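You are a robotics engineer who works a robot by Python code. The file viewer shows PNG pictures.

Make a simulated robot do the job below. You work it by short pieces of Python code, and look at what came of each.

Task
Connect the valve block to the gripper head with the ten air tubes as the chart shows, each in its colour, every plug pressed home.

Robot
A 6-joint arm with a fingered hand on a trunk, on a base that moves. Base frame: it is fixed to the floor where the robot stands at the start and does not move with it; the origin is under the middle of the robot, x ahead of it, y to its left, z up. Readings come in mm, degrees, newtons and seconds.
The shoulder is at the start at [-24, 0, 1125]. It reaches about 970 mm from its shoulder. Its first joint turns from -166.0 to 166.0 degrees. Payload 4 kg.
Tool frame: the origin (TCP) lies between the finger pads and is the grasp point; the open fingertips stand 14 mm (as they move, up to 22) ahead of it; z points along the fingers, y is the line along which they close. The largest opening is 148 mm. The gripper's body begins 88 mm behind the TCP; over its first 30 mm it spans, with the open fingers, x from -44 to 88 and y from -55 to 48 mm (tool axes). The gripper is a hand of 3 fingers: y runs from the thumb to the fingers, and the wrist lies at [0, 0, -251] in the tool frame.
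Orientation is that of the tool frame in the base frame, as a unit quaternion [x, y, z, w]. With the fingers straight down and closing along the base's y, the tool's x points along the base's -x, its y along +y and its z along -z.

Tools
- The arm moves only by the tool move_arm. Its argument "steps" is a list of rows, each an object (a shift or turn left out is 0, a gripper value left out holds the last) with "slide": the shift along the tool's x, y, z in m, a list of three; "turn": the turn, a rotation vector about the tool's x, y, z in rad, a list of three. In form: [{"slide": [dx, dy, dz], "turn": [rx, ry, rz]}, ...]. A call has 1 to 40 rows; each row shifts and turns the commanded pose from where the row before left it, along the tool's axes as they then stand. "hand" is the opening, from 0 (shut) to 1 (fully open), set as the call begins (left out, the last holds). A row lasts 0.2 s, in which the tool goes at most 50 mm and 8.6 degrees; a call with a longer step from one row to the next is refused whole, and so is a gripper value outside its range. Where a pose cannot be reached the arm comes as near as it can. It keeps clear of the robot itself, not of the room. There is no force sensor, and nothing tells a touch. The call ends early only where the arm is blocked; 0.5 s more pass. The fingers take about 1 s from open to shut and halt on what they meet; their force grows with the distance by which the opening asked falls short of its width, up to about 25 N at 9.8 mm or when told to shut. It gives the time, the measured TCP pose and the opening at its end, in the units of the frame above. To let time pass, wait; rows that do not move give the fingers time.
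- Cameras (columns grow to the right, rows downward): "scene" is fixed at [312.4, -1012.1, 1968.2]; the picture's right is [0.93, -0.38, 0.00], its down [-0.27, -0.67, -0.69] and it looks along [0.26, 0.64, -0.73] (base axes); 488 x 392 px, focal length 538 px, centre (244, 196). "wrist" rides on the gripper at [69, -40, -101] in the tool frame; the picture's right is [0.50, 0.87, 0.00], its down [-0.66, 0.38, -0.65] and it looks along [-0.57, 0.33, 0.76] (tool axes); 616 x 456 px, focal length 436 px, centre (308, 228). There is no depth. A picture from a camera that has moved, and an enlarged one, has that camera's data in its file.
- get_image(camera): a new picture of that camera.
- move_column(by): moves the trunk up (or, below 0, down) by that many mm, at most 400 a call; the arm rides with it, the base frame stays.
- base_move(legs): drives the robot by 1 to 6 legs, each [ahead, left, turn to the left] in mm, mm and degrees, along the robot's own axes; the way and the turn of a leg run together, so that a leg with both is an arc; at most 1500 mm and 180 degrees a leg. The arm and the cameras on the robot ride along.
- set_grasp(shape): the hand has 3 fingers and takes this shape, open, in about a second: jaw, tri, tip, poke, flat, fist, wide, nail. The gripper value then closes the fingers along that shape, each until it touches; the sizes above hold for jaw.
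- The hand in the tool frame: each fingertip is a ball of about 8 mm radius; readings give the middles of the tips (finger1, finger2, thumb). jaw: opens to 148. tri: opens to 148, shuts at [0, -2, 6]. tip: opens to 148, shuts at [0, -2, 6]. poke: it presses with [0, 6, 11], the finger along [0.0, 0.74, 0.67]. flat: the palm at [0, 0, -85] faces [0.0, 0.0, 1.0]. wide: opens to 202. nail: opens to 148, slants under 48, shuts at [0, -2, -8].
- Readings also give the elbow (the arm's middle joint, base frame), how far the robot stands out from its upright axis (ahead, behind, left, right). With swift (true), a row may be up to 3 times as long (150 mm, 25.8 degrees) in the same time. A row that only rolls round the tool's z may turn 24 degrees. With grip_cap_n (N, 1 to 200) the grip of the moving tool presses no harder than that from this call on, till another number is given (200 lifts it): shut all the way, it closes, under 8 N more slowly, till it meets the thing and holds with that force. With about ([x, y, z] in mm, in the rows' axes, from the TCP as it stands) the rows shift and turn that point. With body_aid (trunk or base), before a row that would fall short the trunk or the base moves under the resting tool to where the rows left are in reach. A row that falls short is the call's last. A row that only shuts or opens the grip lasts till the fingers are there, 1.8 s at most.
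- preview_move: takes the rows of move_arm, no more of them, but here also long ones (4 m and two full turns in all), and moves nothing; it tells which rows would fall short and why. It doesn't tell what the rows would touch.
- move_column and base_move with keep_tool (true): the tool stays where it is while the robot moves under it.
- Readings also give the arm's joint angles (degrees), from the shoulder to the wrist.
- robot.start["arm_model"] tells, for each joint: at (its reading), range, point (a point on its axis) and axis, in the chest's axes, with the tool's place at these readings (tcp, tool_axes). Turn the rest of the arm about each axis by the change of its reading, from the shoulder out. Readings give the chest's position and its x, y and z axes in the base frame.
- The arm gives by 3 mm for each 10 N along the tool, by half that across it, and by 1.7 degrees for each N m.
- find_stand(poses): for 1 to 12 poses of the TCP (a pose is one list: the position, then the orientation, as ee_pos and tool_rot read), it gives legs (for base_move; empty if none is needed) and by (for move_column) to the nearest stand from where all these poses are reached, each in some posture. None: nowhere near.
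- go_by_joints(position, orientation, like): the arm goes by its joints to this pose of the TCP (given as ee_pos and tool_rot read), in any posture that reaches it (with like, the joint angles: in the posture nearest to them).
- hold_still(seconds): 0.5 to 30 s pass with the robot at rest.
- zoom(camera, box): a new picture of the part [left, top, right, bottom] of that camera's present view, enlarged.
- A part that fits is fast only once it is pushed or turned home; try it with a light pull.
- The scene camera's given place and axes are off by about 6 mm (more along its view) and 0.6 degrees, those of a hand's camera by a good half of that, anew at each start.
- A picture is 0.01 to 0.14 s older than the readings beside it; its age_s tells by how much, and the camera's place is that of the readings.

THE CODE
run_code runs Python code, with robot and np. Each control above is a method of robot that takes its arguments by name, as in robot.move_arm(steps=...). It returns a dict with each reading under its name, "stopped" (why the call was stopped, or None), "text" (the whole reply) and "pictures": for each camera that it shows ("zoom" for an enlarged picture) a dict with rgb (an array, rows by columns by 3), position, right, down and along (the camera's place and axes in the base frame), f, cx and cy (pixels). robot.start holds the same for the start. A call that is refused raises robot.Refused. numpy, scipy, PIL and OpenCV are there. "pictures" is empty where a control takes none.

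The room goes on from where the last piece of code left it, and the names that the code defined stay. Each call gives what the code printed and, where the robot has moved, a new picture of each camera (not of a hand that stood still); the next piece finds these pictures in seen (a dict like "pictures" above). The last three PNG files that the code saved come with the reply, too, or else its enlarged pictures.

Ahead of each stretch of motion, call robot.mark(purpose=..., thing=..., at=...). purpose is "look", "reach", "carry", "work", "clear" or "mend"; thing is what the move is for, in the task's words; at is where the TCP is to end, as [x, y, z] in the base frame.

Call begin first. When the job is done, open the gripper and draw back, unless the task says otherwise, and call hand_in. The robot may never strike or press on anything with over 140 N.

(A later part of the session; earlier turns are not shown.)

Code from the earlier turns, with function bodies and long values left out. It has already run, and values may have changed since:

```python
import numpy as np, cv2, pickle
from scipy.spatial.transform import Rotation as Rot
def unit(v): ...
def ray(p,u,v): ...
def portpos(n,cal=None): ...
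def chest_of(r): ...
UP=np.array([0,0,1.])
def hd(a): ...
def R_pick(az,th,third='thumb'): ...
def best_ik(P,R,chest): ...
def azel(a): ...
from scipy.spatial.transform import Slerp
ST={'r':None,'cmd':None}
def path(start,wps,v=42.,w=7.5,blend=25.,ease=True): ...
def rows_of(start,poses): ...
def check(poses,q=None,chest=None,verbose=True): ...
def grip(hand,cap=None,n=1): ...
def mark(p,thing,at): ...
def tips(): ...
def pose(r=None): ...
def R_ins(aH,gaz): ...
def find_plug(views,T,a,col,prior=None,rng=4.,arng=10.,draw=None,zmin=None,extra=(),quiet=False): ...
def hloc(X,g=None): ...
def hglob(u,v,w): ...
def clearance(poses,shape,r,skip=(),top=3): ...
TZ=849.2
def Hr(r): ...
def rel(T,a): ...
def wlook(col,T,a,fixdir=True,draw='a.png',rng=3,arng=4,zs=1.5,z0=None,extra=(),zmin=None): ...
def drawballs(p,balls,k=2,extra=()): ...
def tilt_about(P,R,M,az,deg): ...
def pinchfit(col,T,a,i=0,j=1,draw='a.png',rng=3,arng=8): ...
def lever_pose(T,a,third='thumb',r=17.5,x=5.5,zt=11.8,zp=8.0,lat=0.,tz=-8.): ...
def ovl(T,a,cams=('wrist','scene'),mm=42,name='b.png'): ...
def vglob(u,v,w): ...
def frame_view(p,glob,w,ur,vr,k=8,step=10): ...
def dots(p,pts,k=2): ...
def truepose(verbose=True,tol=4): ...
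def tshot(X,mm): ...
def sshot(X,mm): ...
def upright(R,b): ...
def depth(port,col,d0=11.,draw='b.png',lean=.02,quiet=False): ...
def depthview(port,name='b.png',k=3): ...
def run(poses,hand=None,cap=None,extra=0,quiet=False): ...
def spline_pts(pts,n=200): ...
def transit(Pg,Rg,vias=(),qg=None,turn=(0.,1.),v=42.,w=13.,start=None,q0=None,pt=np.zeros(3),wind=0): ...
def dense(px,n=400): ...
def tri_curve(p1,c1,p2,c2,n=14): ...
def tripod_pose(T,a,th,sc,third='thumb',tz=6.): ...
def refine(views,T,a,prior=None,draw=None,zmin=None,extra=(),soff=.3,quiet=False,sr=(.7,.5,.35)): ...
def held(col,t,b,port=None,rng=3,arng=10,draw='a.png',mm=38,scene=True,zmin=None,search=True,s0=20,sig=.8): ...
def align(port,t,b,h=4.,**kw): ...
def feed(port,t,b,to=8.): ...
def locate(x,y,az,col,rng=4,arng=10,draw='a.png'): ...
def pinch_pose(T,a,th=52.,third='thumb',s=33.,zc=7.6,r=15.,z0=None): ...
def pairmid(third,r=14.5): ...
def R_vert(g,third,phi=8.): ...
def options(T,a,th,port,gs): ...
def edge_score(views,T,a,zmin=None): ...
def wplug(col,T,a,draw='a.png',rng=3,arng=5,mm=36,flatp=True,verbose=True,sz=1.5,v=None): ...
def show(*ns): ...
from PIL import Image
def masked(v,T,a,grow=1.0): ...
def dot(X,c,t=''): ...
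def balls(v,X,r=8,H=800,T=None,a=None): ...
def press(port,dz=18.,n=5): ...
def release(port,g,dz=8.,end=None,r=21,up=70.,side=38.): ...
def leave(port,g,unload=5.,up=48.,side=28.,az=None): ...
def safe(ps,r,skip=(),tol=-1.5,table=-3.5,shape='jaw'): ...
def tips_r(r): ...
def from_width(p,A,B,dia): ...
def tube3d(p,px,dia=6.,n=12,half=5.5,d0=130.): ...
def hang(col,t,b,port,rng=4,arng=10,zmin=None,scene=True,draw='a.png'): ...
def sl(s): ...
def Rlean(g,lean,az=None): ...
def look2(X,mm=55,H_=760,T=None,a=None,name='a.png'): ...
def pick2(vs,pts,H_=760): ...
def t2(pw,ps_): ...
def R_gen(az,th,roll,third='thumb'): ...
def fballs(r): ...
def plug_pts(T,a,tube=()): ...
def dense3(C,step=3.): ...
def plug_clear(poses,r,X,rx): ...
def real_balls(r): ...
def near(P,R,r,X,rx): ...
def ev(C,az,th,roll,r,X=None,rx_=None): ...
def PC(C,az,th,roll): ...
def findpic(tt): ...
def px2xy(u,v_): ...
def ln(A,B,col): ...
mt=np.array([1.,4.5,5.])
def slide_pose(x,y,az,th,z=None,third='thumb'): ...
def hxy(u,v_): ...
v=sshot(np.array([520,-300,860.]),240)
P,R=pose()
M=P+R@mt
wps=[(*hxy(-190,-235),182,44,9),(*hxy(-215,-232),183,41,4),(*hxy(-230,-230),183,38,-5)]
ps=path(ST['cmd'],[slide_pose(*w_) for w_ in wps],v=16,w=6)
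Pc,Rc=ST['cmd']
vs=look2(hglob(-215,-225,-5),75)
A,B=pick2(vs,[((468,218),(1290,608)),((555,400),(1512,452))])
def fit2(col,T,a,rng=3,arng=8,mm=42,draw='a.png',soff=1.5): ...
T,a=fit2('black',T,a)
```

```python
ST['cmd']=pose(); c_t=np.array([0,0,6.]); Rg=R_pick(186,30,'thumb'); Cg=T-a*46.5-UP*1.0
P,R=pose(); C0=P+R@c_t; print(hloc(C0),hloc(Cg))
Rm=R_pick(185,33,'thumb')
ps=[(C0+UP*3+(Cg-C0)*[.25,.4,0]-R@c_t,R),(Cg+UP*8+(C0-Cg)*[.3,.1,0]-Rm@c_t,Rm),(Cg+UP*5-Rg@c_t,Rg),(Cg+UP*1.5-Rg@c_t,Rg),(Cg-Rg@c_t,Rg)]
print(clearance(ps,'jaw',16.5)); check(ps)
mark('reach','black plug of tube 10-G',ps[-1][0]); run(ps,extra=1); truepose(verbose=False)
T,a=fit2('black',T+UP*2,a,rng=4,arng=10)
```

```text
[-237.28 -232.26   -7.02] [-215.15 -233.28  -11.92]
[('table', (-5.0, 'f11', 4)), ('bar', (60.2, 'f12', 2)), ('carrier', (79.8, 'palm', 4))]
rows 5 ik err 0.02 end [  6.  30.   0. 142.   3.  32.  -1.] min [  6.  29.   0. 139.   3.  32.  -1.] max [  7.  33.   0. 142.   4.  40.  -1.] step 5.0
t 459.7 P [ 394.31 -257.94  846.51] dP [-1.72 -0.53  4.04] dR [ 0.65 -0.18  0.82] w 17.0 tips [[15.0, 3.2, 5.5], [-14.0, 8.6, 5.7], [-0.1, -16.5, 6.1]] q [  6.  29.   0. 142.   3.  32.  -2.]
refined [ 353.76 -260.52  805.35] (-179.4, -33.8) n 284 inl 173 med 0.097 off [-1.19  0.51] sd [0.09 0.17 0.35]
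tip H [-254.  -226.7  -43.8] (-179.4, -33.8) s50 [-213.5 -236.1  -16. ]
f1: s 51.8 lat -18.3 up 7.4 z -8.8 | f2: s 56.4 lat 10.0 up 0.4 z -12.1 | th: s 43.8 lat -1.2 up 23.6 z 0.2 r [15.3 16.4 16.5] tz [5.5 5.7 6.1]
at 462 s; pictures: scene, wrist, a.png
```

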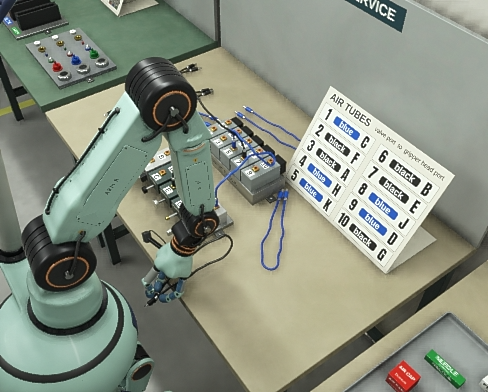

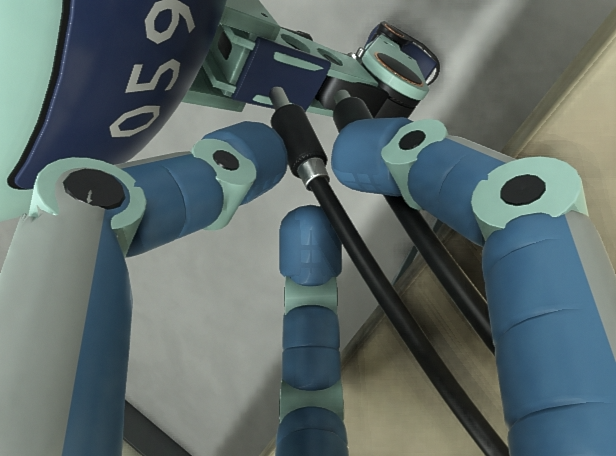

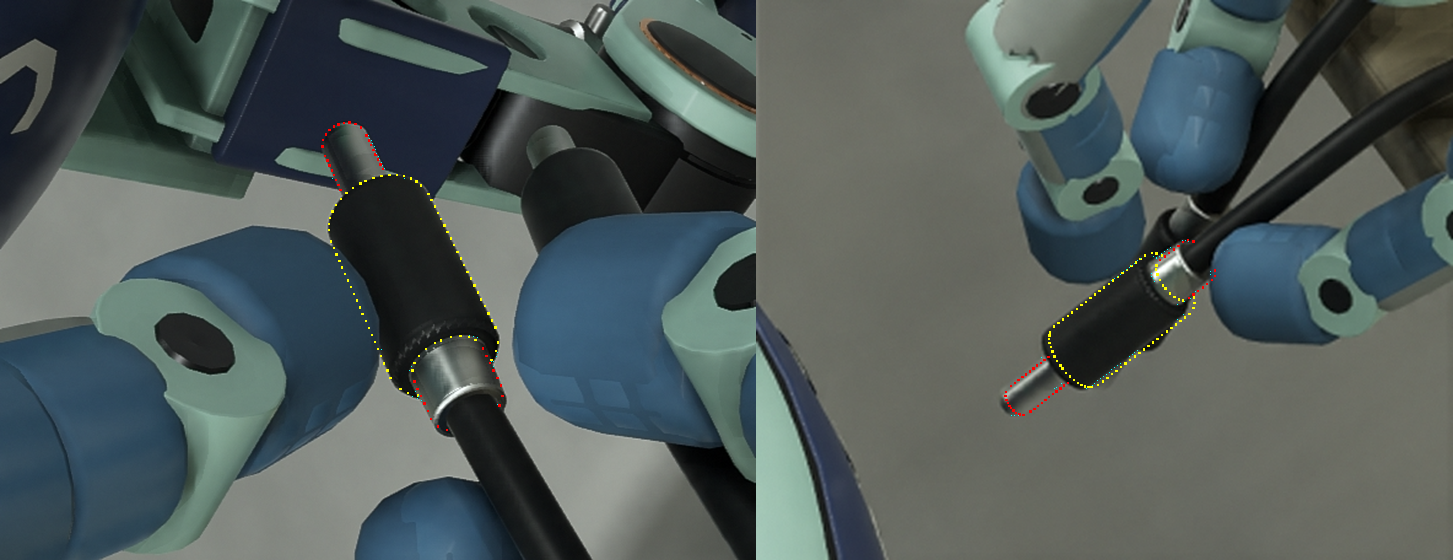

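```python
P,R=pose(); ST['cmd']=(P,R); ev_=hd(103.65); eu=hd(13.65); Rg=R_pick(190,28,'thumb'); C0=P+R@c_t; print(hloc(C0))
ps=[(C0+UP*dz-ev_*dl-eu*do-R2@c_t,R2) for dz,dl,do,R2 in ((-.5,0,0,R),(1,4,1,R),(1,10,2,R),(-1.5,17,4,Rg),(-4,24,6,Rg),(-5,30,7,Rg),(-5,28,7,Rg))]
# the arm is sprung 4 mm at the start: take that out of the first row
ST['cmd']=(P-UP*4,R)
print(clearance(ps,'jaw',16.5))
mark('reach','black plug of tube 10-G',ps[-1][0]); run(ps,extra=1)
vs=look2(hglob(-215,-250,-15),70); print(hloc(tips()))
```

```text
[-216.76 -232.29   -7.9 ]
[('table', (-0.9, 'f11', 0)), ('bar', (60.8, 'f12', 0)), ('carrier', (82.5, 'palm', 0))]
t 464.0 P [ 395.29 -285.43  842.43] dP [1.46 0.08 0.84] dR [-0.64 -0.   -0.51] w 17.8 tips [[13.0, 10.9, 6.0], [-14.2, 8.7, 6.4], [-0.1, -16.5, 6.1]] q [  9.  28.   0. 144.  -4.  29.  -2.]
[[-211.3  -247.92  -17.12]
 [-215.41 -274.88  -16.13]
 [-236.38 -259.07   -4.12]]
at 465 s; pictures: scene, wrist, a.png
```

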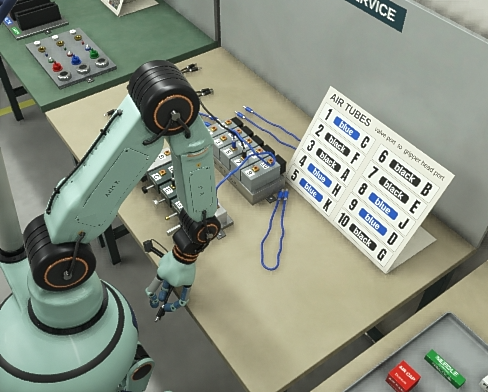

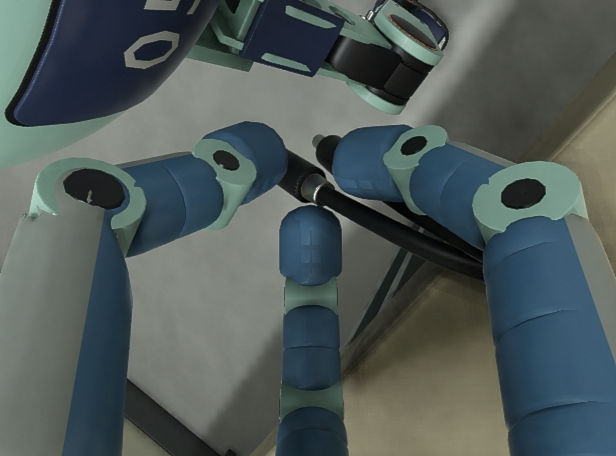

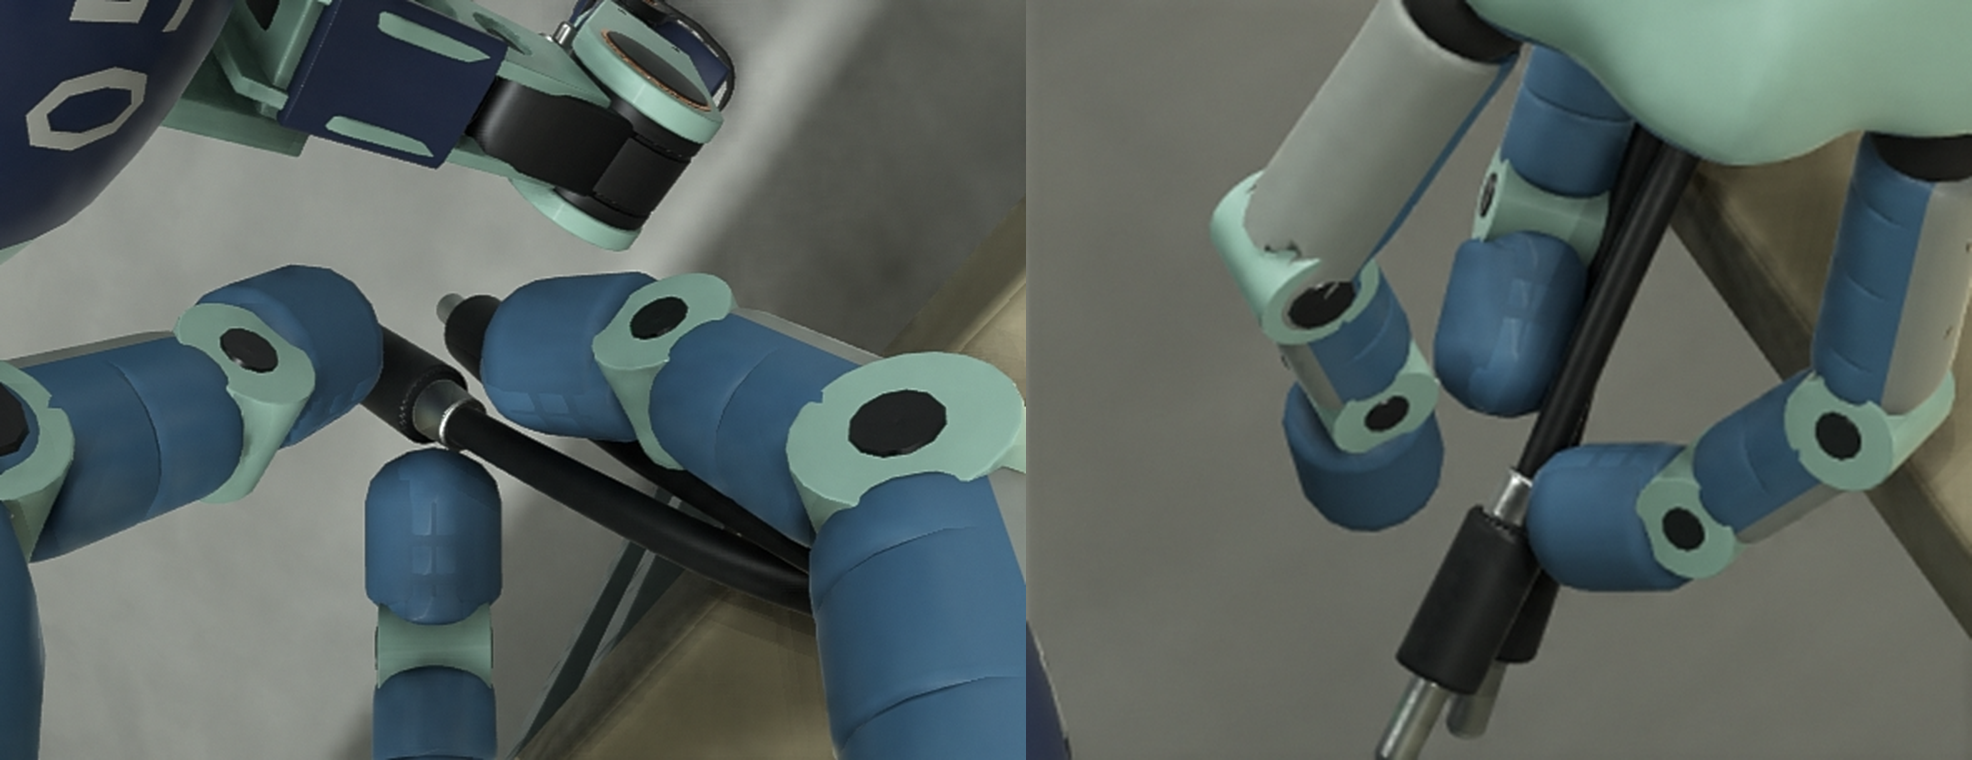

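```python
A,B=pick2(vs,[((425,410),(1500,522)),((458,424),(1520,480))])
C2=pick2(vs,[((448,303),(1463,730))])[0]; print('twin tip',hloc(C2))
a=unit(hd(215)*.8-UP*.6); T=B+a*45
T,a=fit2('black',T,a,rng=4,arng=12); print(ST['r']['time'])
v=sshot(np.array([520,-260,850.]),240); Image.fromarray(v['rgb']).resize((996,800),Image.LANCZOS).save('c.png')
```

```text
[ 391.77 -292.46  827.5 ] [0.46 0.46]
[ 396.44 -288.36  829.89] [0.74 0.74]
[ 379.15 -298.21  786.74] [0.37 0.37]
twin tip [-238.21 -269.35  -62.46]
refined [ 367.92 -311.87  804.5 ] (-141.6, -33.0) n 225 inl 153 med 0.083 off [-0.1  -0.08] sd [0.06 0.23 0.39]
tip H [-252.4 -280.   -44.7] (-141.6, -33.0) s50 [-214.3 -262.4  -17.5]
f1: s 57.6 lat -11.9 up -4.5 z -17.1 | f2: s 45.5 lat 10.8 up 4.5 z -16.1 | th: s 41.6 lat -12.3 up 21.3 z -4.1 r [17.  16.7 16.5] tz [6.  6.4 6.1]
464.0
at 465 s; pictures: a.png, c.png
```

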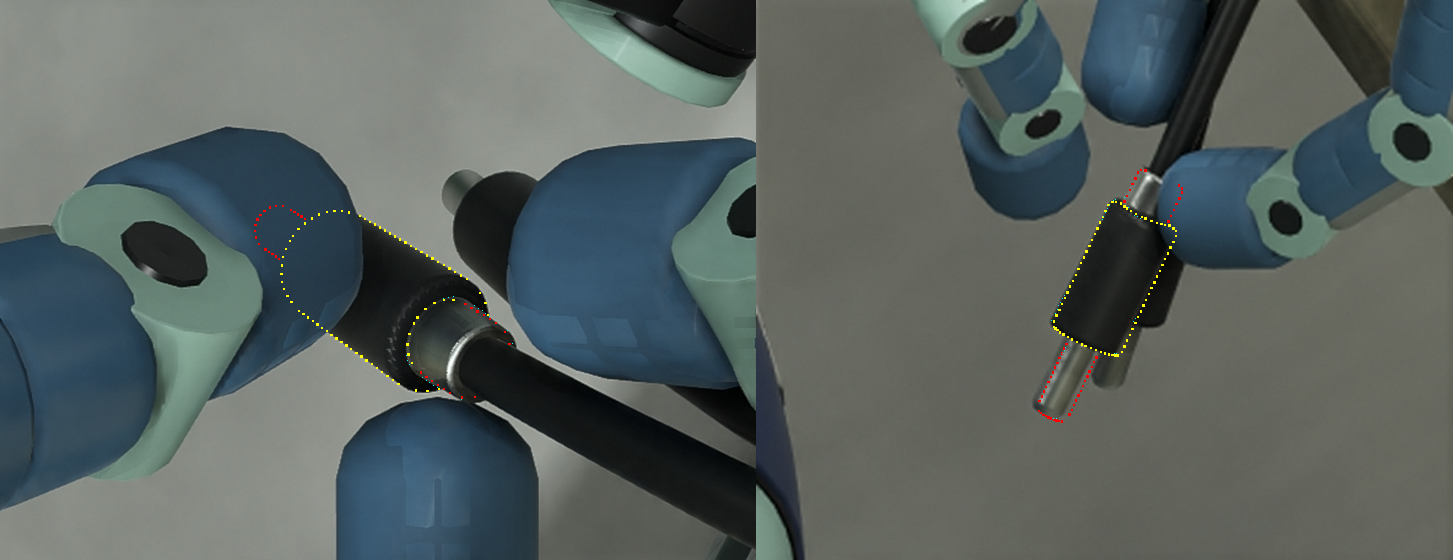

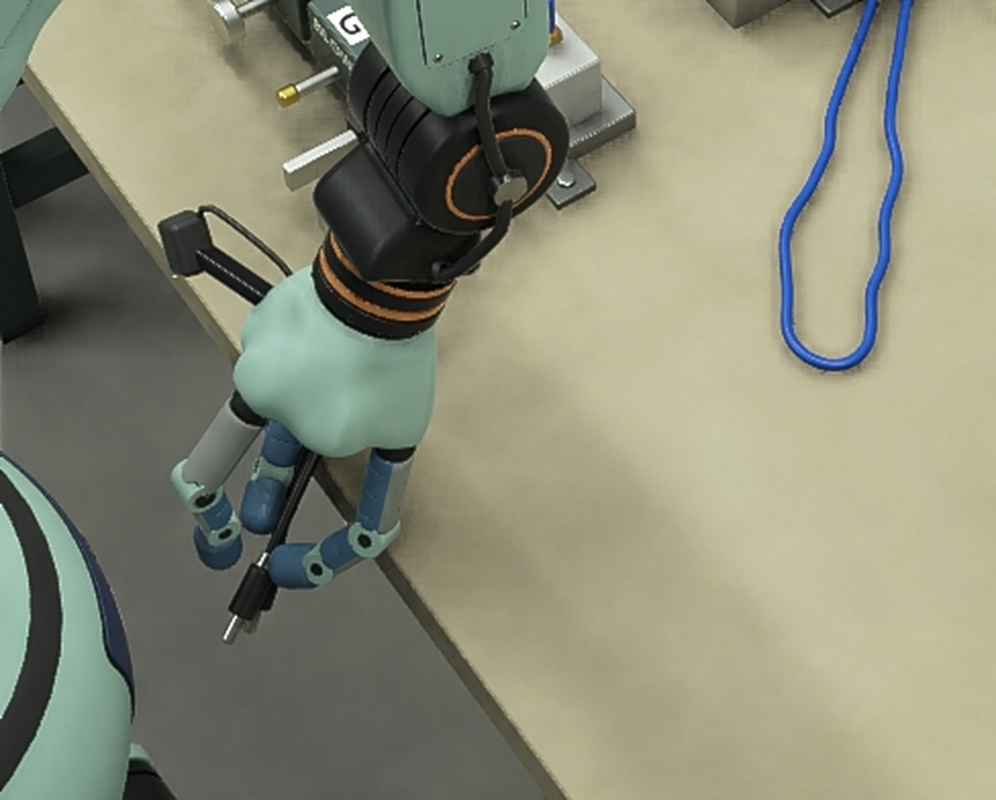

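```python
vz=ST['vs']; k0=vz[0]['rgb'].shape[0]/560; k1=vz[1]['rgb'].shape[0]/560
def onplane(pw,s1,s2):
    n=np.cross(ray(vz[1],(s1[0]-756)*k1,s1[1]*k1),ray(vz[1],(s2[0]-756)*k1,s2[1]*k1)); d=ray(vz[0],pw[0]*k0,pw[1]*k0); o=vz[0]['position']
    return o+d*((vz[1]['position']-o)@n)/(d@n)
n_=unit(UP-a*a[2]); L_=hd(azel(a)[0]+90)
def relp(X): d=X-T; return np.round([-d@a,d@L_,d@n_],1),hloc(X).round()
for pw in ((460,188),(500,225),(675,385),(756,428)): print('twin',relp(onplane(pw,(1110,385),(1205,110))))
for pw in ((480,368),(600,437),(756,510)): print('mine',relp(onplane(pw,(1160,175),(1225,40))))
for az,th,ro in ((205,25,0),(212,25,0),(218,25,0),(212,20,0),(212,25,10),(212,25,-10),(205,20,-15)):
    for s_,dn in ((46,0),(43,0)):
        R2=R_gen(az,th,ro); C=T-a*s_+n_*dn; P2=C-R2@c_t; nm,Cb,rad=real_balls(16); W=hloc(P2+Cb@R2.T)
        dd=np.hypot(np.maximum(-177.5-W[:,0],0),np.maximum(W[:,2],0))-rad
        print(az,th,ro,s_,'phi',np.degrees(np.arccos(R2[:,2]@a)).round(),'edge',dd.min().round(1),nm[dd.argmin()],[relp(P2+R2@(hd(x)*16+UP*6))[0].tolist() for x in (30,150,270)],best_ik(P2,R2,chest_of(ST['r']))[0][3].round())
```

```text
twin (array([  2.7,  -2.7, -25.8]), array([-239., -271.,  -65.]))
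twin (array([ 17.2,  -2.7, -21.9]), array([-230., -266.,  -54.]))
twin (array([ 62.6,  -2.9, -10. ]), array([-201., -253.,  -19.]))
twin (array([74.1, -3.9, -9.1]), array([-193., -248.,  -12.]))
mine (array([46.7, -0.2,  1. ]), array([-217., -264.,  -18.]))
mine (array([64.2, -0.5, -0. ]), array([-204., -257.,  -10.]))
mine (array([81.5, -1.2, -2.4]), array([-190., -250.,   -2.]))
205 25 0 46 phi 33.0 edge -6.5 f22 [[52.8, -11.8, -8.4], [47.4, 15.1, -4.9], [37.9, -3.4, 13.4]] 146.0
205 25 0 43 phi 33.0 edge -5.9 f22 [[49.8, -11.8, -8.4], [44.4, 15.1, -4.9], [34.9, -3.4, 13.4]] 146.0
212 25 0 46 phi 32.0 edge -8.0 f22 [[51.5, -13.0, -7.6], [48.9, 14.5, -5.9], [37.6, -1.6, 13.5]] 146.0
212 25 0 43 phi 32.0 edge -7.8 f22 [[48.5, -13.0, -7.6], [45.9, 14.6, -5.9], [34.6, -1.6, 13.5]] 147.0
218 25 0 46 phi 32.0 edge -8.1 f22 [[50.3, -13.8, -6.8], [50.1, 13.9, -6.7], [37.5, -0.1, 13.6]] 147.0
218 25 0 43 phi 32.0 edge -9.5 f22 [[47.3, -13.8, -6.8], [47.1, 13.9, -6.7], [34.5, -0.1, 13.6]] 147.0
212 20 0 46 phi 37.0 edge -5.0 f22 [[52.1, -13.0, -7.2], [49.5, 14.6, -5.5], [36.5, -1.7, 12.7]] 147.0
212 20 0 43 phi 37.0 edge -4.8 f22 [[49.1, -13.0, -7.2], [46.5, 14.6, -5.5], [33.5, -1.7, 12.7]] 147.0
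212 25 10 46 phi 32.0 edge -3.8 f22 [[52.6, -11.2, -9.4], [47.5, 15.5, -3.7], [38.0, -4.4, 13.1]] 146.0
212 25 10 43 phi 32.0 edge -2.9 f22 [[49.6, -11.2, -9.4], [44.5, 15.5, -3.7], [35.0, -4.4, 13.1]] 147.0
212 25 -10 46 phi 32.0 edge -10.3 f22 [[50.3, -14.4, -5.5], [50.2, 13.2, -7.9], [37.5, 1.1, 13.5]] 146.0
212 25 -10 43 phi 32.0 edge -10.4 f22 [[47.3, -14.4, -5.5], [47.2, 13.2, -7.9], [34.5, 1.1, 13.5]] 147.0
205 20 -15 46 phi 38.0 edge -8.1 f22 [[51.4, -14.2, -5.2], [50.4, 13.4, -7.4], [36.2, 0.6, 12.7]] 147.0
205 20 -15 43 phi 38.0 edge -8.8 f22 [[48.4, -14.2, -5.2], [47.4, 13.4, -7.4], [33.2, 0.6, 12.7]] 147.0
at 465 s; pictures: none, as the robot has not moved
```

```python
open('lib35.py','w').write('''
def rad_at(s_):
    return np.where(s_<38,6.5,np.where(s_<45,4.2,3.))
def touch(s_):
    """distance from the axis at which a fingertip's middle touches the plug, by station"""
    s_=np.asarray(s_,float); f=lambda e,r: np.where(s_<=e,r+8,r+np.sqrt(np.maximum(64-(s_-e)**2,0)))
    return np.maximum(np.maximum(f(38,6.5),f(45,4.2)),11.)
def capture(T,a,R2,C,r=13.5,third='thumb'):
    """how far the axis stays inside the saddle of the lower two fingers once the third has pushed it"""
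    i3={'f1':0,'f2':1,'thumb':2}[third]; X=np.array([C+R2@(hd(x)*r) for x in (30,150,270)])-T; s_=-X@a; Y=X+s_[:,None]*a
    A,B=[Y[i] for i in range(3) if i!=i3]; m=(A+B)/2; e=unit(B-A); n=np.cross(a,e); n*=np.sign(n@(Y[i3]-m))
    d=Y[i3]-m; room=np.sqrt(max(touch(s_[i3])**2-(d@e)**2,0)); return min(d@n-room,-m@n),s_
def edge_clear(P2,R2,r):
    nm,Cb,rad=real_balls(r); W=hloc(P2+Cb@R2.T); dd=np.hypot(np.maximum(-177.5-W[:,0],0),np.maximum(W[:,2],0))-rad
    return round(float(dd.min()),1),nm[dd.argmin()]
'''); exec(open('lib35.py').read())
res=[]
for az in range(190,221,5):
  for th in (20,24,28,32,36):
    for ro in (-10,0,10,20,30):
      for s_ in (38,41,44,47,50):
        R2=R_gen(az,th,ro); C=T-a*s_; P2=C-R2@c_t; e=edge_clear(P2,R2,15.5); h,ss=capture(T,a,R2,C)
        res.append((round(min(e[0]+3,h),1),az,th,ro,s_,e,round(h,1),ss.round()))
res.sort(key=lambda r:-r[0])
for r_ in res[:14]: print(r_)
for r_ in [r for r in res if r[4]>=44][:8]: print(r_)
```

```text
(3.4, 205, 20, 10, 50, (0.4, 'f12'), np.float64(4.2), array([57., 50., 43.]))
(np.float64(3.4), 220, 20, 20, 50, (0.6, 'f22'), np.float64(3.4), array([56., 52., 42.]))
(np.float64(3.1), 190, 20, 0, 38, (1.6, 'f12'), np.float64(3.1), array([46., 37., 31.]))
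(np.float64(3.1), 190, 20, 0, 41, (1.1, 'f12'), np.float64(3.1), array([49., 40., 34.]))
(np.float64(3.1), 190, 20, 0, 44, (0.3, 'f12'), np.float64(3.1), array([52., 43., 37.]))
(np.float64(3.1), 200, 20, 10, 38, (0.6, 'f12'), np.float64(3.1), array([46., 37., 31.]))
(3.0, 200, 20, 10, 41, (-0.0, 'f12'), np.float64(3.1), array([49., 40., 34.]))
(np.float64(2.9), 195, 20, 0, 47, (0.7, 'f22'), np.float64(2.9), array([55., 47., 40.]))
(2.9, 195, 20, 0, 50, (-0.1, 'f22'), np.float64(4.3), array([58., 50., 43.]))
(np.float64(2.9), 210, 20, 20, 38, (-0.0, 'f13'), np.float64(2.9), array([45., 38., 31.]))
(2.9, 215, 20, 20, 50, (-0.1, 'f12'), np.float64(4.0), array([57., 51., 43.]))
(np.float64(2.8), 205, 20, 10, 47, (1.0, 'f12'), np.float64(2.8), array([54., 47., 40.]))
(np.float64(2.8), 220, 24, 20, 38, (1.2, 'f22'), np.float64(2.8), array([43., 40., 31.]))
(np.float64(2.8), 220, 24, 20, 41, (0.9, 'f22'), np.float64(2.8), array([46., 43., 34.]))
(3.4, 205, 20, 10, 50, (0.4, 'f12'), np.float64(4.2), array([57., 50., 43.]))
(np.float64(3.4), 220, 20, 20, 50, (0.6, 'f22'), np.float64(3.4), array([56., 52., 42.]))
(np.float64(3.1), 190, 20, 0, 44, (0.3, 'f12'), np.float64(3.1), array([52., 43., 37.]))
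(np.float64(2.9), 195, 20, 0, 47, (0.7, 'f22'), np.float64(2.9), array([55., 47., 40.]))
(2.9, 195, 20, 0, 50, (-0.1, 'f22'), np.float64(4.3), array([58., 50., 43.]))
(2.9, 215, 20, 20, 50, (-0.1, 'f12'), np.float64(4.0), array([57., 51., 43.]))
(np.float64(2.8), 205, 20, 10, 47, (1.0, 'f12'), np.float64(2.8), array([54., 47., 40.]))
(np.float64(2.8), 220, 24, 20, 44, (-0.0, 'f22'), np.float64(2.8), array([49., 46., 37.]))
at 465 s; pictures: none, as the robot has not moved
```

```python
P,R=pose(); ST['cmd']=(P,R); R2=R_gen(203,22,10); C=T-a*49.5-n_*.8; P2=C-R2@c_t; print(edge_clear(P2,R2,16),capture(T,a,R2,C),hloc(C),hloc(P+R@c_t))
sl_=Slerp([0,1],Rot.from_matrix([R,R2])); C0=P+R@c_t
ps=[(C0+(C-C0)*w_-sl_(u).as_matrix()@c_t,sl_(u).as_matrix()) for u,w_ in ((.35,.1),(.75,.4),(1,.8),(1,1))]
check(ps); pv=robot.preview_move(steps=rows_of(ST['cmd'],ps)); print(pv['text'][:300])
mark('reach','black plug of tube 10-G',P2); run(ps,extra=1); truepose(verbose=False)
T,a=fit2('black',T,a,rng=4,arng=10)
```

```text
(-2.6, 'f12') (np.float64(4.757622097937803), array([56.54, 49.19, 42.77])) [-214.28 -262.38  -18.4 ] [-221.83 -260.12  -11.83]
rows 4 ik err 4.54 end [  6.  27.   0. 147. -15.  20.   9.] min [  6.  27.   0. 144. -15.  20.  -2.] max [  9.  28.   0. 147.  -4.  29.   9.] step 4.0
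every row is in reach
fingertips at the last pose, as now bent (base frame): [[407.0, -271.0, 827.0], [413.0, -298.0, 828.0], [386.0, -289.0, 837.0]]
t 466.4 P [ 403.17 -286.34  838.23] dP [ 0.34 -1.42  1.86] dR [ 0.58 -0.22  0.22] w 16.3 tips [[14.0, 5.2, 5.8], [-14.9, 7.8, 6.5], [-0.1, -16.5, 6.1]] q [  6.  27.   0. 148. -14.  20.   8.]
refined [ 375.06 -317.41  804.15] (-137.0, -33.0) n 191 inl 132 med 0.062 off [-0.58 -0.67] sd [0.08 0.39 0.6 ]
tip H [-246.7 -287.   -45. ] (-137.0, -33.0) s50 [-210.2 -266.5  -17.8]
f1: s 56.7 lat -14.1 up -5.8 z -19.0 | f2: s 46.5 lat 12.3 up 0.8 z -19.0 | th: s 40.8 lat -12.0 up 14.5 z -10.6 r [14.9 16.8 16.5] tz [5.8 6.5 6.1]
at 466 s; pictures: scene, wrist, a.png
```

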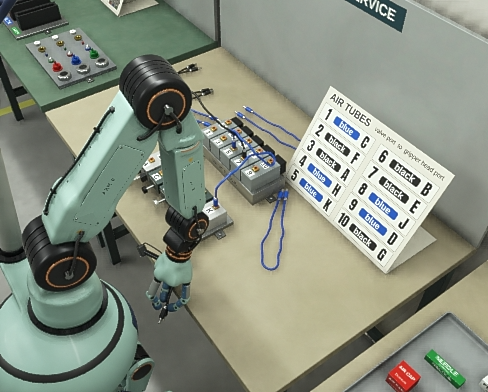

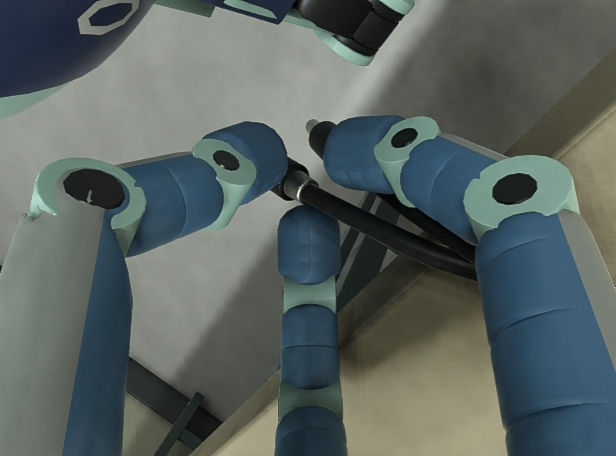

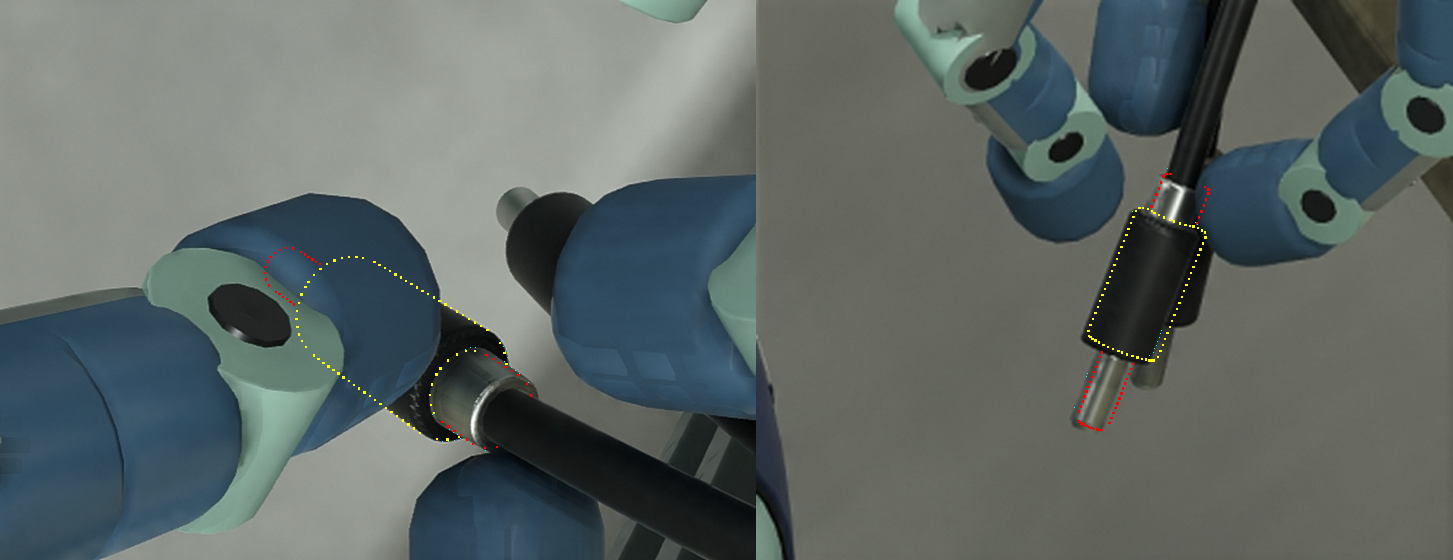

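```python
P,R=pose(); n_=unit(UP-a*a[2]); L_=hd(azel(a)[0]+90); C0=P+R@c_t
def edge2(P2,R2,r):
    nm,Cb,rad=real_balls(r); W=hloc(P2+Cb@R2.T); dd=np.hypot(np.maximum(-177.5-W[:,0],0),np.maximum(W[:,2],0))-rad; nm=np.array([x[:2] for x in nm])
    return np.array([dd[nm=='f1'].min(),dd[nm=='f2'].min()]).round(1)
print('now',edge2(P,R,16),capture(T,a,R,C0),relp(C0))
res=[]
for dth in (-4,0,4):
  for ro in (-15,-8,0,8):
    for daz in (-8,0,8):
      R2=R_gen(203+daz,22+dth,10+ro)
      for s_ in (39,42,45,48):
        for lat in (-4,-2,0,2):
          for up in (3,1.5,0,-1.5):
            C=T-a*s_+L_*lat+n_*up; P2=C-R2@c_t; e=edge2(P2,R2,16); h,ss=capture(T,a,R2,C); h0,_=capture(T,a,R2,C,r=16)
            res.append((round(min(e[0]+3.5,e[1]+4,h,h0-1),1),dth,ro,daz,s_,lat,up,e,round(h,1),ss.round()))
res.sort(key=lambda r:-r[0])
for r_ in res[:8]: print(r_)
for r_ in [r for r in res if r[1]>=0][:8]: print(r_)
```

```text
now [-1.2  1.2] (np.float64(2.176438682793129), array([56.42, 47.61, 42.37])) (array([48.8, -4.3,  2.3]), array([-214., -264.,  -17.]))
(np.float64(3.5), -4, -8, -8, 48, -2, 1.5, array([0.3, 1.2]), np.float64(3.5), array([56., 47., 41.]))
(np.float64(3.3), -4, -8, -8, 48, 2, 3, array([0.1, 0.9]), np.float64(3.3), array([56., 47., 41.]))
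(np.float64(3.1), -4, -8, -8, 48, -4, 0, array([-0.4,  0.5]), np.float64(3.5), array([56., 47., 41.]))
(np.float64(3.1), -4, -8, -8, 48, 0, 1.5, array([-0.4,  0.5]), np.float64(3.5), array([56., 47., 41.]))
(np.float64(3.1), -4, 0, 0, 48, -2, 1.5, array([-0.4,  1.9]), np.float64(3.5), array([56., 47., 41.]))
(np.float64(3.1), -4, 0, 0, 48, 2, 3, array([-0.4,  1.5]), np.float64(3.4), array([56., 47., 41.]))
(np.float64(3.1), 0, -8, -8, 39, -4, 1.5, array([0. , 1.2]), np.float64(3.1), array([47., 37., 33.]))
(np.float64(3.0), 0, -8, -8, 42, -4, 1.5, array([-0.5,  0.5]), np.float64(3.1), array([50., 40., 36.]))
(np.float64(3.1), 0, -8, -8, 39, -4, 1.5, array([0. , 1.2]), np.float64(3.1), array([47., 37., 33.]))
(np.float64(3.0), 0, -8, -8, 42, -4, 1.5, array([-0.5,  0.5]), np.float64(3.1), array([50., 40., 36.]))
(np.float64(2.9), 0, -8, -8, 39, -2, 1.5, array([-0.6,  0.6]), np.float64(3.5), array([47., 37., 33.]))
(np.float64(2.9), 0, -8, -8, 39, 0, 3, array([0., 1.]), np.float64(2.9), array([47., 37., 33.]))
(np.float64(2.9), 0, -8, -8, 42, 0, 3, array([-0.6,  0.4]), np.float64(2.9), array([50., 40., 36.]))
(np.float64(2.9), 0, 0, 8, 39, -4, 1.5, array([ 3.8, -1. ]), np.float64(2.9), array([46., 39., 32.]))
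(np.float64(2.8), 0, 0, 8, 39, 0, 3, array([ 3.6, -0.8]), np.float64(2.8), array([46., 39., 32.]))
(np.float64(2.7), 0, -8, -8, 39, 2, 3, array([-0.8,  0.2]), np.float64(3.5), array([47., 37., 33.]))
at 466 s; pictures: none, as the robot has not moved
```

```python
Pc,Rc=ST['cmd']; d=L_*2.5-n_*1.5+a*2.5; print(d)
run([(Pc+d,Rc)],extra=1)
grip(0,cap=14,n=4); truepose(verbose=False); P,R=pose()
t,b=R.T@(T+L_*-2+n_*1-P),R.T@a
t,b=held('black',t,b,rng=4,arng=14)
```

```text
[ 0.77 -2.7  -2.62]
t 467.3 P [ 399.69 -290.57  835.33] dP [-3.91 -2.94  1.59] dR [ 1.06 -0.52  0.81] w 17.7 tips [[16.1, 6.6, 5.3], [-15.2, 8.1, 5.8], [-0.1, -16.5, 6.1]] q [  7.  27.   0. 148. -14.  19.   7.]
t 469.8 P [ 404.22 -288.77  833.49] dP [ 0.61 -1.15 -0.25] dR [-0.03  0.15  0.15] w 0.0 tips [[6.4, 1.6, 7.0], [-11.5, 3.9, 7.4], [0.5, -6.8, 6.2]] q [  6.  28.   0. 147. -15.  20.   9.]
no ports seen
refined [ 380.38 -320.68  799.16] (-127.5, -37.9) n 38 inl 30 med 0.052 off [0.15 0.04] sd [1.32 0.95 1.2 ]
held: tip [-22.93 -15.19  44.64] dir [-0.45 -0.33  0.83] phi 34.1 finger s [49.99 42.33 45.2 ] dist [7.69 9.47 7.34]
at 474 s; pictures: scene, wrist, a.png
```

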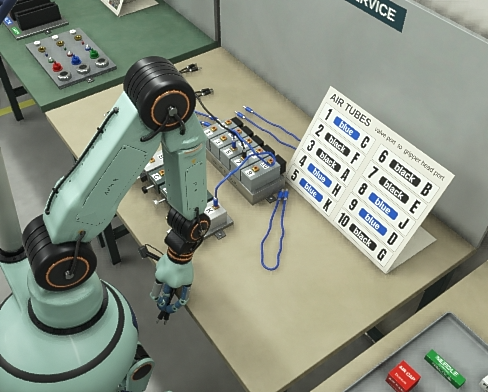

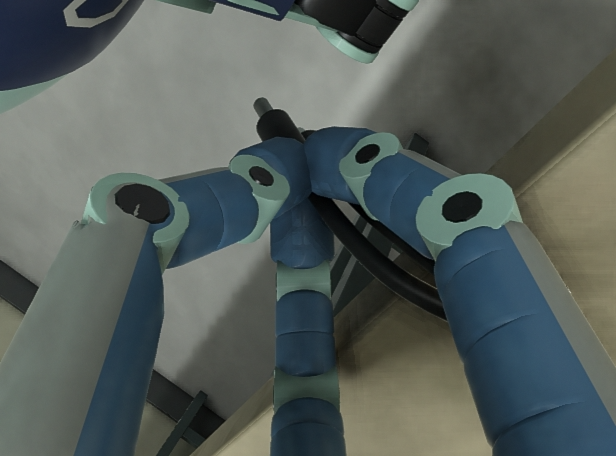

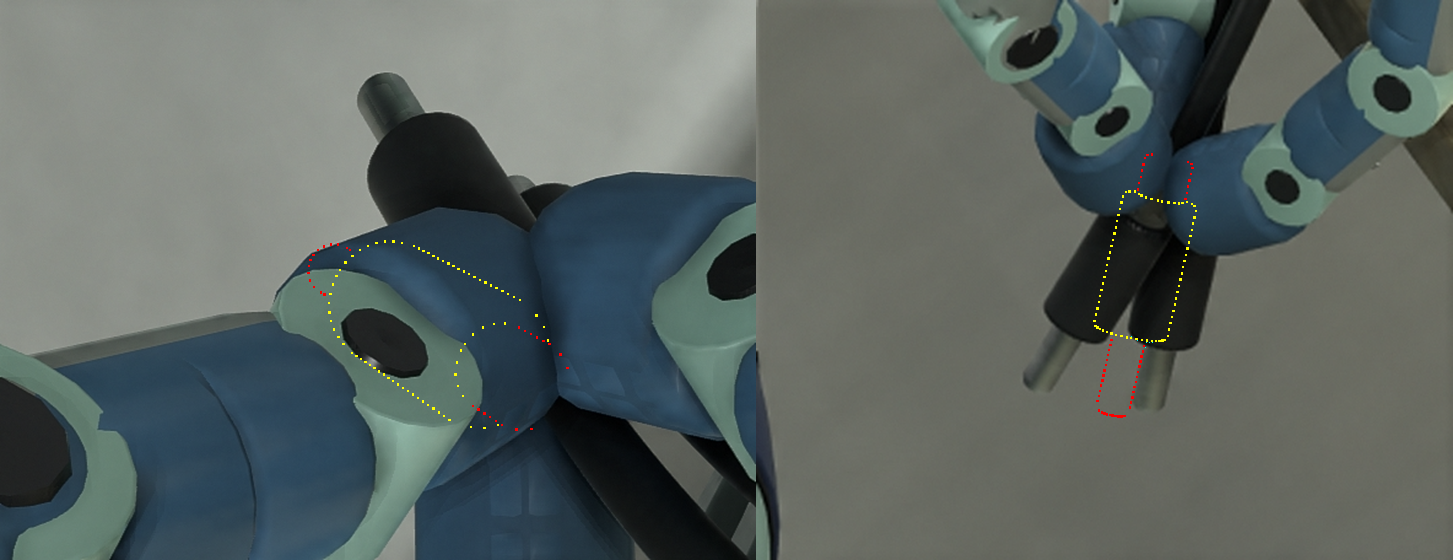

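```python
vz=ST['vs']; A,B=pick2(vz,[((383,90),(1040,380)),((425,160),(1075,318))],560)
a=unit(A-B); T=A; P,R=pose(); C=tips().mean(0); a=unit(T-C); print(np.linalg.norm(T-C))
t,b=held('black',R.T@(T-P),R.T@a,rng=3,arng=14,sig=2.5)
```

```text
[ 370.68 -304.83  791.09] [0.2 0.2]
[ 379.5  -300.95  800.58] [0.05 0.05]
49.535750812066134
no ports seen
refined [ 370.2  -305.26  790.22] (-158.2, -43.4) n 236 inl 182 med 0.049 off [-0.52  0.21] sd [0.07 0.35 0.6 ]
held: tip [ -5.   -18.02  54.16] dir [-0.06 -0.41  0.91] phi 24.5 finger s [51.61 51.19 48.56] dist [8.66 9.41 9.92]
at 479 s; pictures: a.png
```

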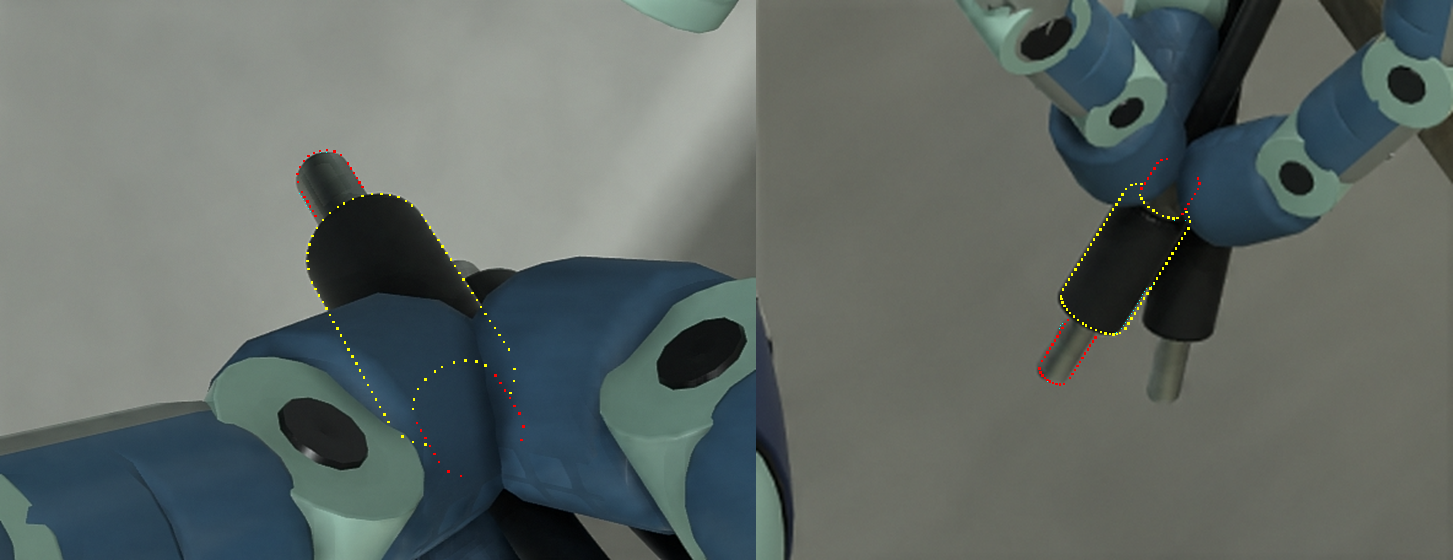

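```python
P,R=pose(); ST['cmd']=(P,R); g=287
b=unit(np.array([-.03,-.42,.9])); t=np.array([-1.5,1,6.5])+b*50.5
Rg=R_ins(b,g); Pg=portpos('G')+UP*15-Rg@t
ps=transit(Pg,Rg,[hglob(-200,-265,25),hglob(-155,-262,70),hglob(-100,-225,125),hglob(-52,-135,150)],turn=(.08,.72),v=28,w=11)
safe(ps[2:],10); print([hloc(p_+r_@t).round().tolist() for p_,r_ in ps[::3]])
mark('carry','black plug of tube 10-G',Pg); run(ps,extra=1)
v=sshot(np.array([560,-180,900.]),260); Image.fromarray(v['rgb']).resize((996,800),Image.LANCZOS).save('c.png')
t,b=held('black',t,b,port='G',rng=4,arng=14,sig=2.)
```

```text
roll 95.0 fails 2.5 [-38.   5.   0. 115. -33.  20.   8.] [  6.  28.   0. 147. -14.  59. 148.]
roll -265.0 fails 42.7 [ -38.    5.    0.  115.  -33.   20. -172.] [  6.  28.   0. 147. -14.  59.   9.]
Traceback (most recent call last):
  File "code295", line 4, in <module>
    ps=transit(Pg,Rg,[hglob(-200,-265,25),hglob(-155,-262,70),hglob(-100,-225,125),hglob(-52,-135,150)],turn=(.08,.72),v=28,w=11)
RuntimeError: no way
at 479 s; pictures: none, as the robot has not moved
```

```python
ps=transit(Pg,Rg,[hglob(-196,-266,22),hglob(-148,-266,66),hglob(-92,-232,122),hglob(-48,-138,150)],turn=(.14,.76),v=28,w=11)
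safe(ps[2:],10); print([hloc(p_+r_@t).round().tolist() for p_,r_ in ps[::2]])
mark('carry','black plug of tube 10-G',Pg); run(ps,extra=1)
v=sshot(np.array([560,-180,900.]),260); Image.fromarray(v['rgb']).resize((996,800),Image.LANCZOS).save('c.png')
t,b=held('black',t,b,port='G',rng=4,arng=14,sig=2.)
```

```text
transit rows 20 roll 95.0 end [-38.  19.   0. 115. -29.  59. 148.] min [-38.   6.   0. 115. -32.  20.   6.] max [  6.  28.   0. 147. -11.  59. 148.] step 15.0
[('table', (5.3, 'f10', 0)), ('plugE', (35.9, 'th1', 17)), ('fitG', (50.9, 'th0', 17)), ('plugK', (55.3, 'f10', 13))]
[[-249.0, -272.0, -54.0], [-240.0, -272.0, -32.0], [-211.0, -271.0, 0.0], [-173.0, -261.0, 28.0], [-135.0, -242.0, 54.0], [-100.0, -211.0, 73.0], [-70.0, -172.0, 84.0], [-47.0, -130.0, 89.0], [-33.0, -89.0, 85.0], [-27.0, -67.0, 81.0]]
t 484.6 P [538.73 -46.77 984.23] dP [ 1.37 -2.05 -1.21] dR [-0.27  0.19 -0.17] w 0.0 tips [[7.2, 1.9, 6.7], [-11.0, 3.5, 8.4], [-0.2, -6.0, 6.2]] q [-38.  19.   0. 114. -30.  59. 148.]
ports ['J'] shift [-1.35  0.81 -0.56] rot [ 0.04  0.03 -0.05] res 0.05
refined [536.3  -41.62 927.77] (95.6, -77.5) n 210 inl 117 med 0.13 off [ 0.26 -0.12] sd [0.08 0.16 0.24]
held: tip [ -1.53 -27.83  48.65] dir [ 0.   -0.61  0.79] phi 37.6 finger s [51.35 51.03 46.95] dist [9.11 9.32 8.7 ]
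tip - port [-0.6   6.96 13.34] lean [-1.22 12.32]
at 487 s; pictures: scene, wrist, c.png, a.png
```

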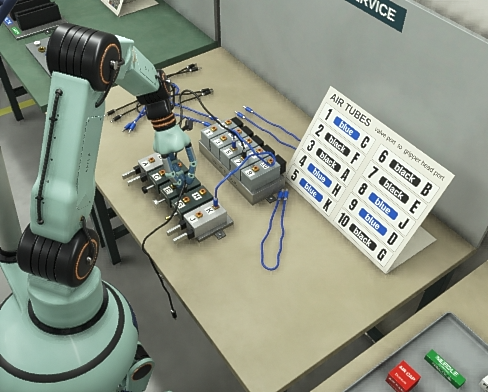

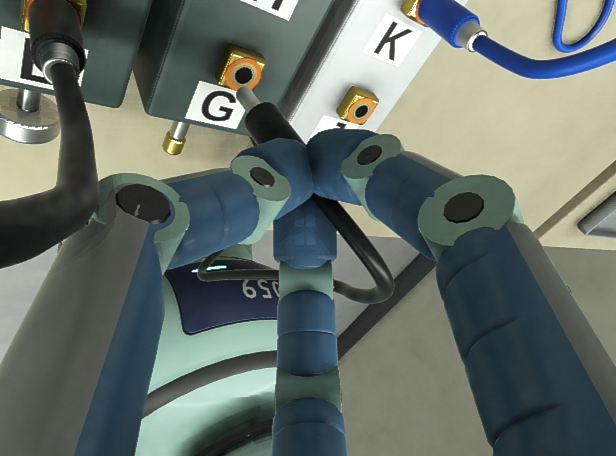

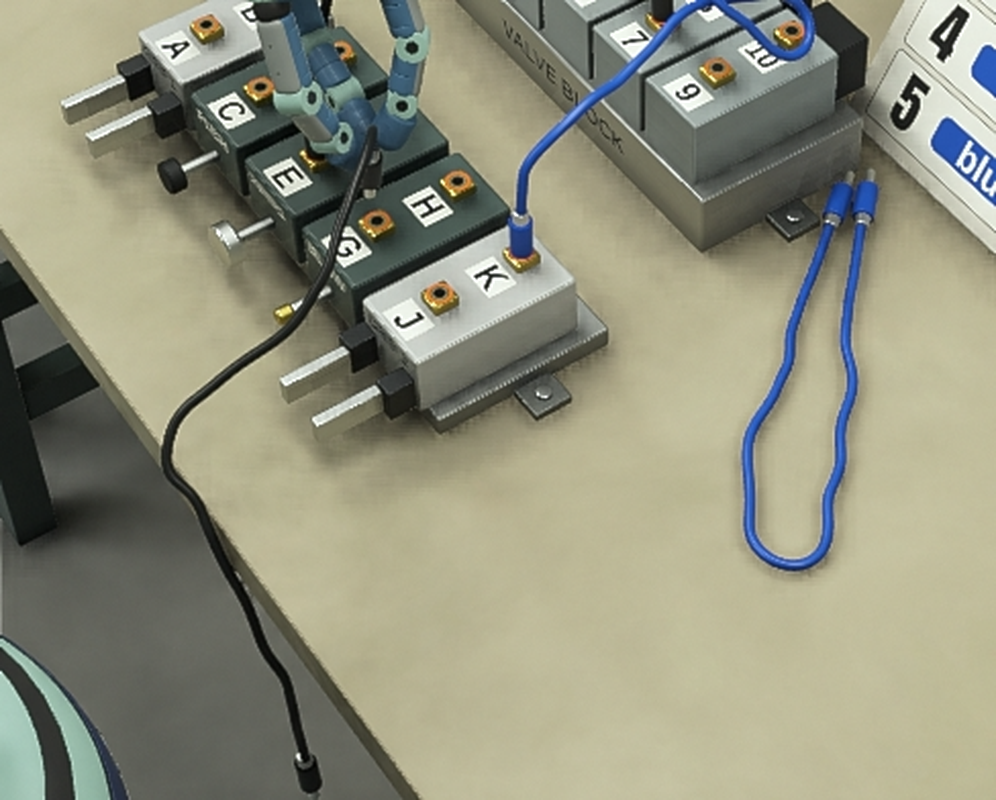

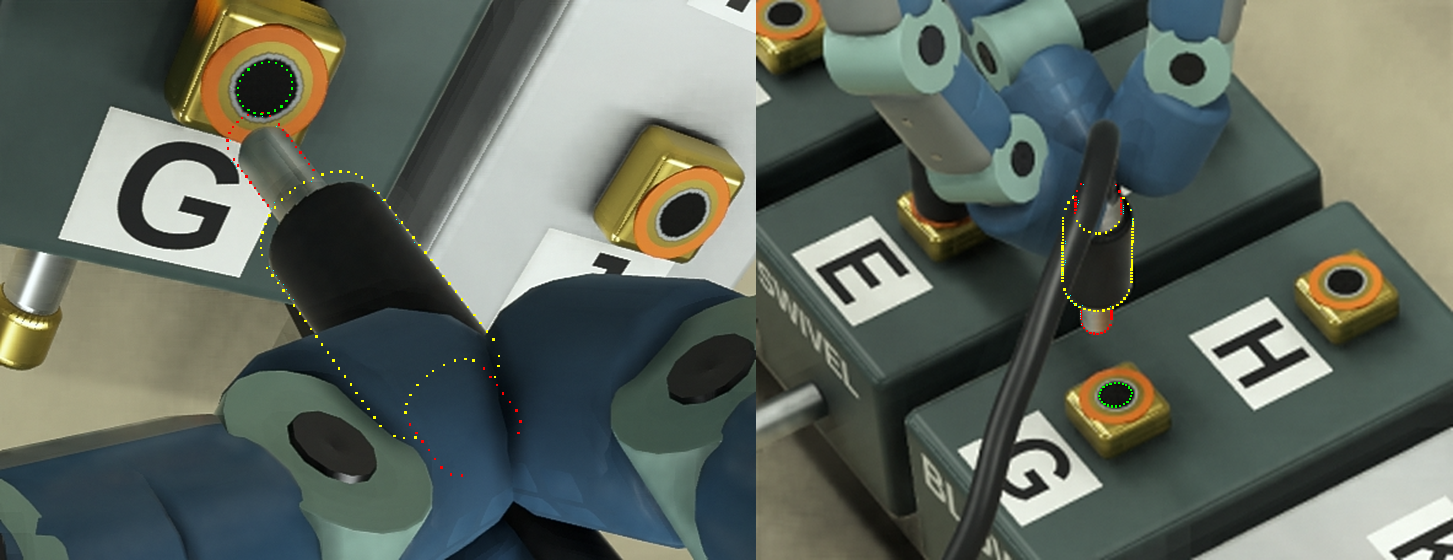

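```python
vz=ST['vs']; A,B=pick2(vz,[((262,148),(1096,325)),((320,232),(1097,288))],560)
P,R=pose(); C=tips().mean(0); a=unit(A-C); print(np.linalg.norm(A-C),A-portpos('G'))
t,b=hang('black',R.T@(A-P),R.T@a,'G',rng=2.5,arng=10)
```

```text
[535.93 -43.13 928.91] [0.03 0.03]
[536.12 -45.67 941.57] [0.2 0.2]
48.570237283244325 [-0.98  5.46 14.48]
refined [536.02 -42.55 928.59] (96.1, -77.6) n 230 inl 137 med 0.096 off [ 0.2  -0.16] sd [0.08 0.16 0.22]
t [ -1.99 -26.71  48.25] b [ 0.   -0.61  0.79] phi 37.5 tip-port [-0.88  6.03 14.16] lean [-1.3  12.23]
at 487 s; pictures: a.png
```

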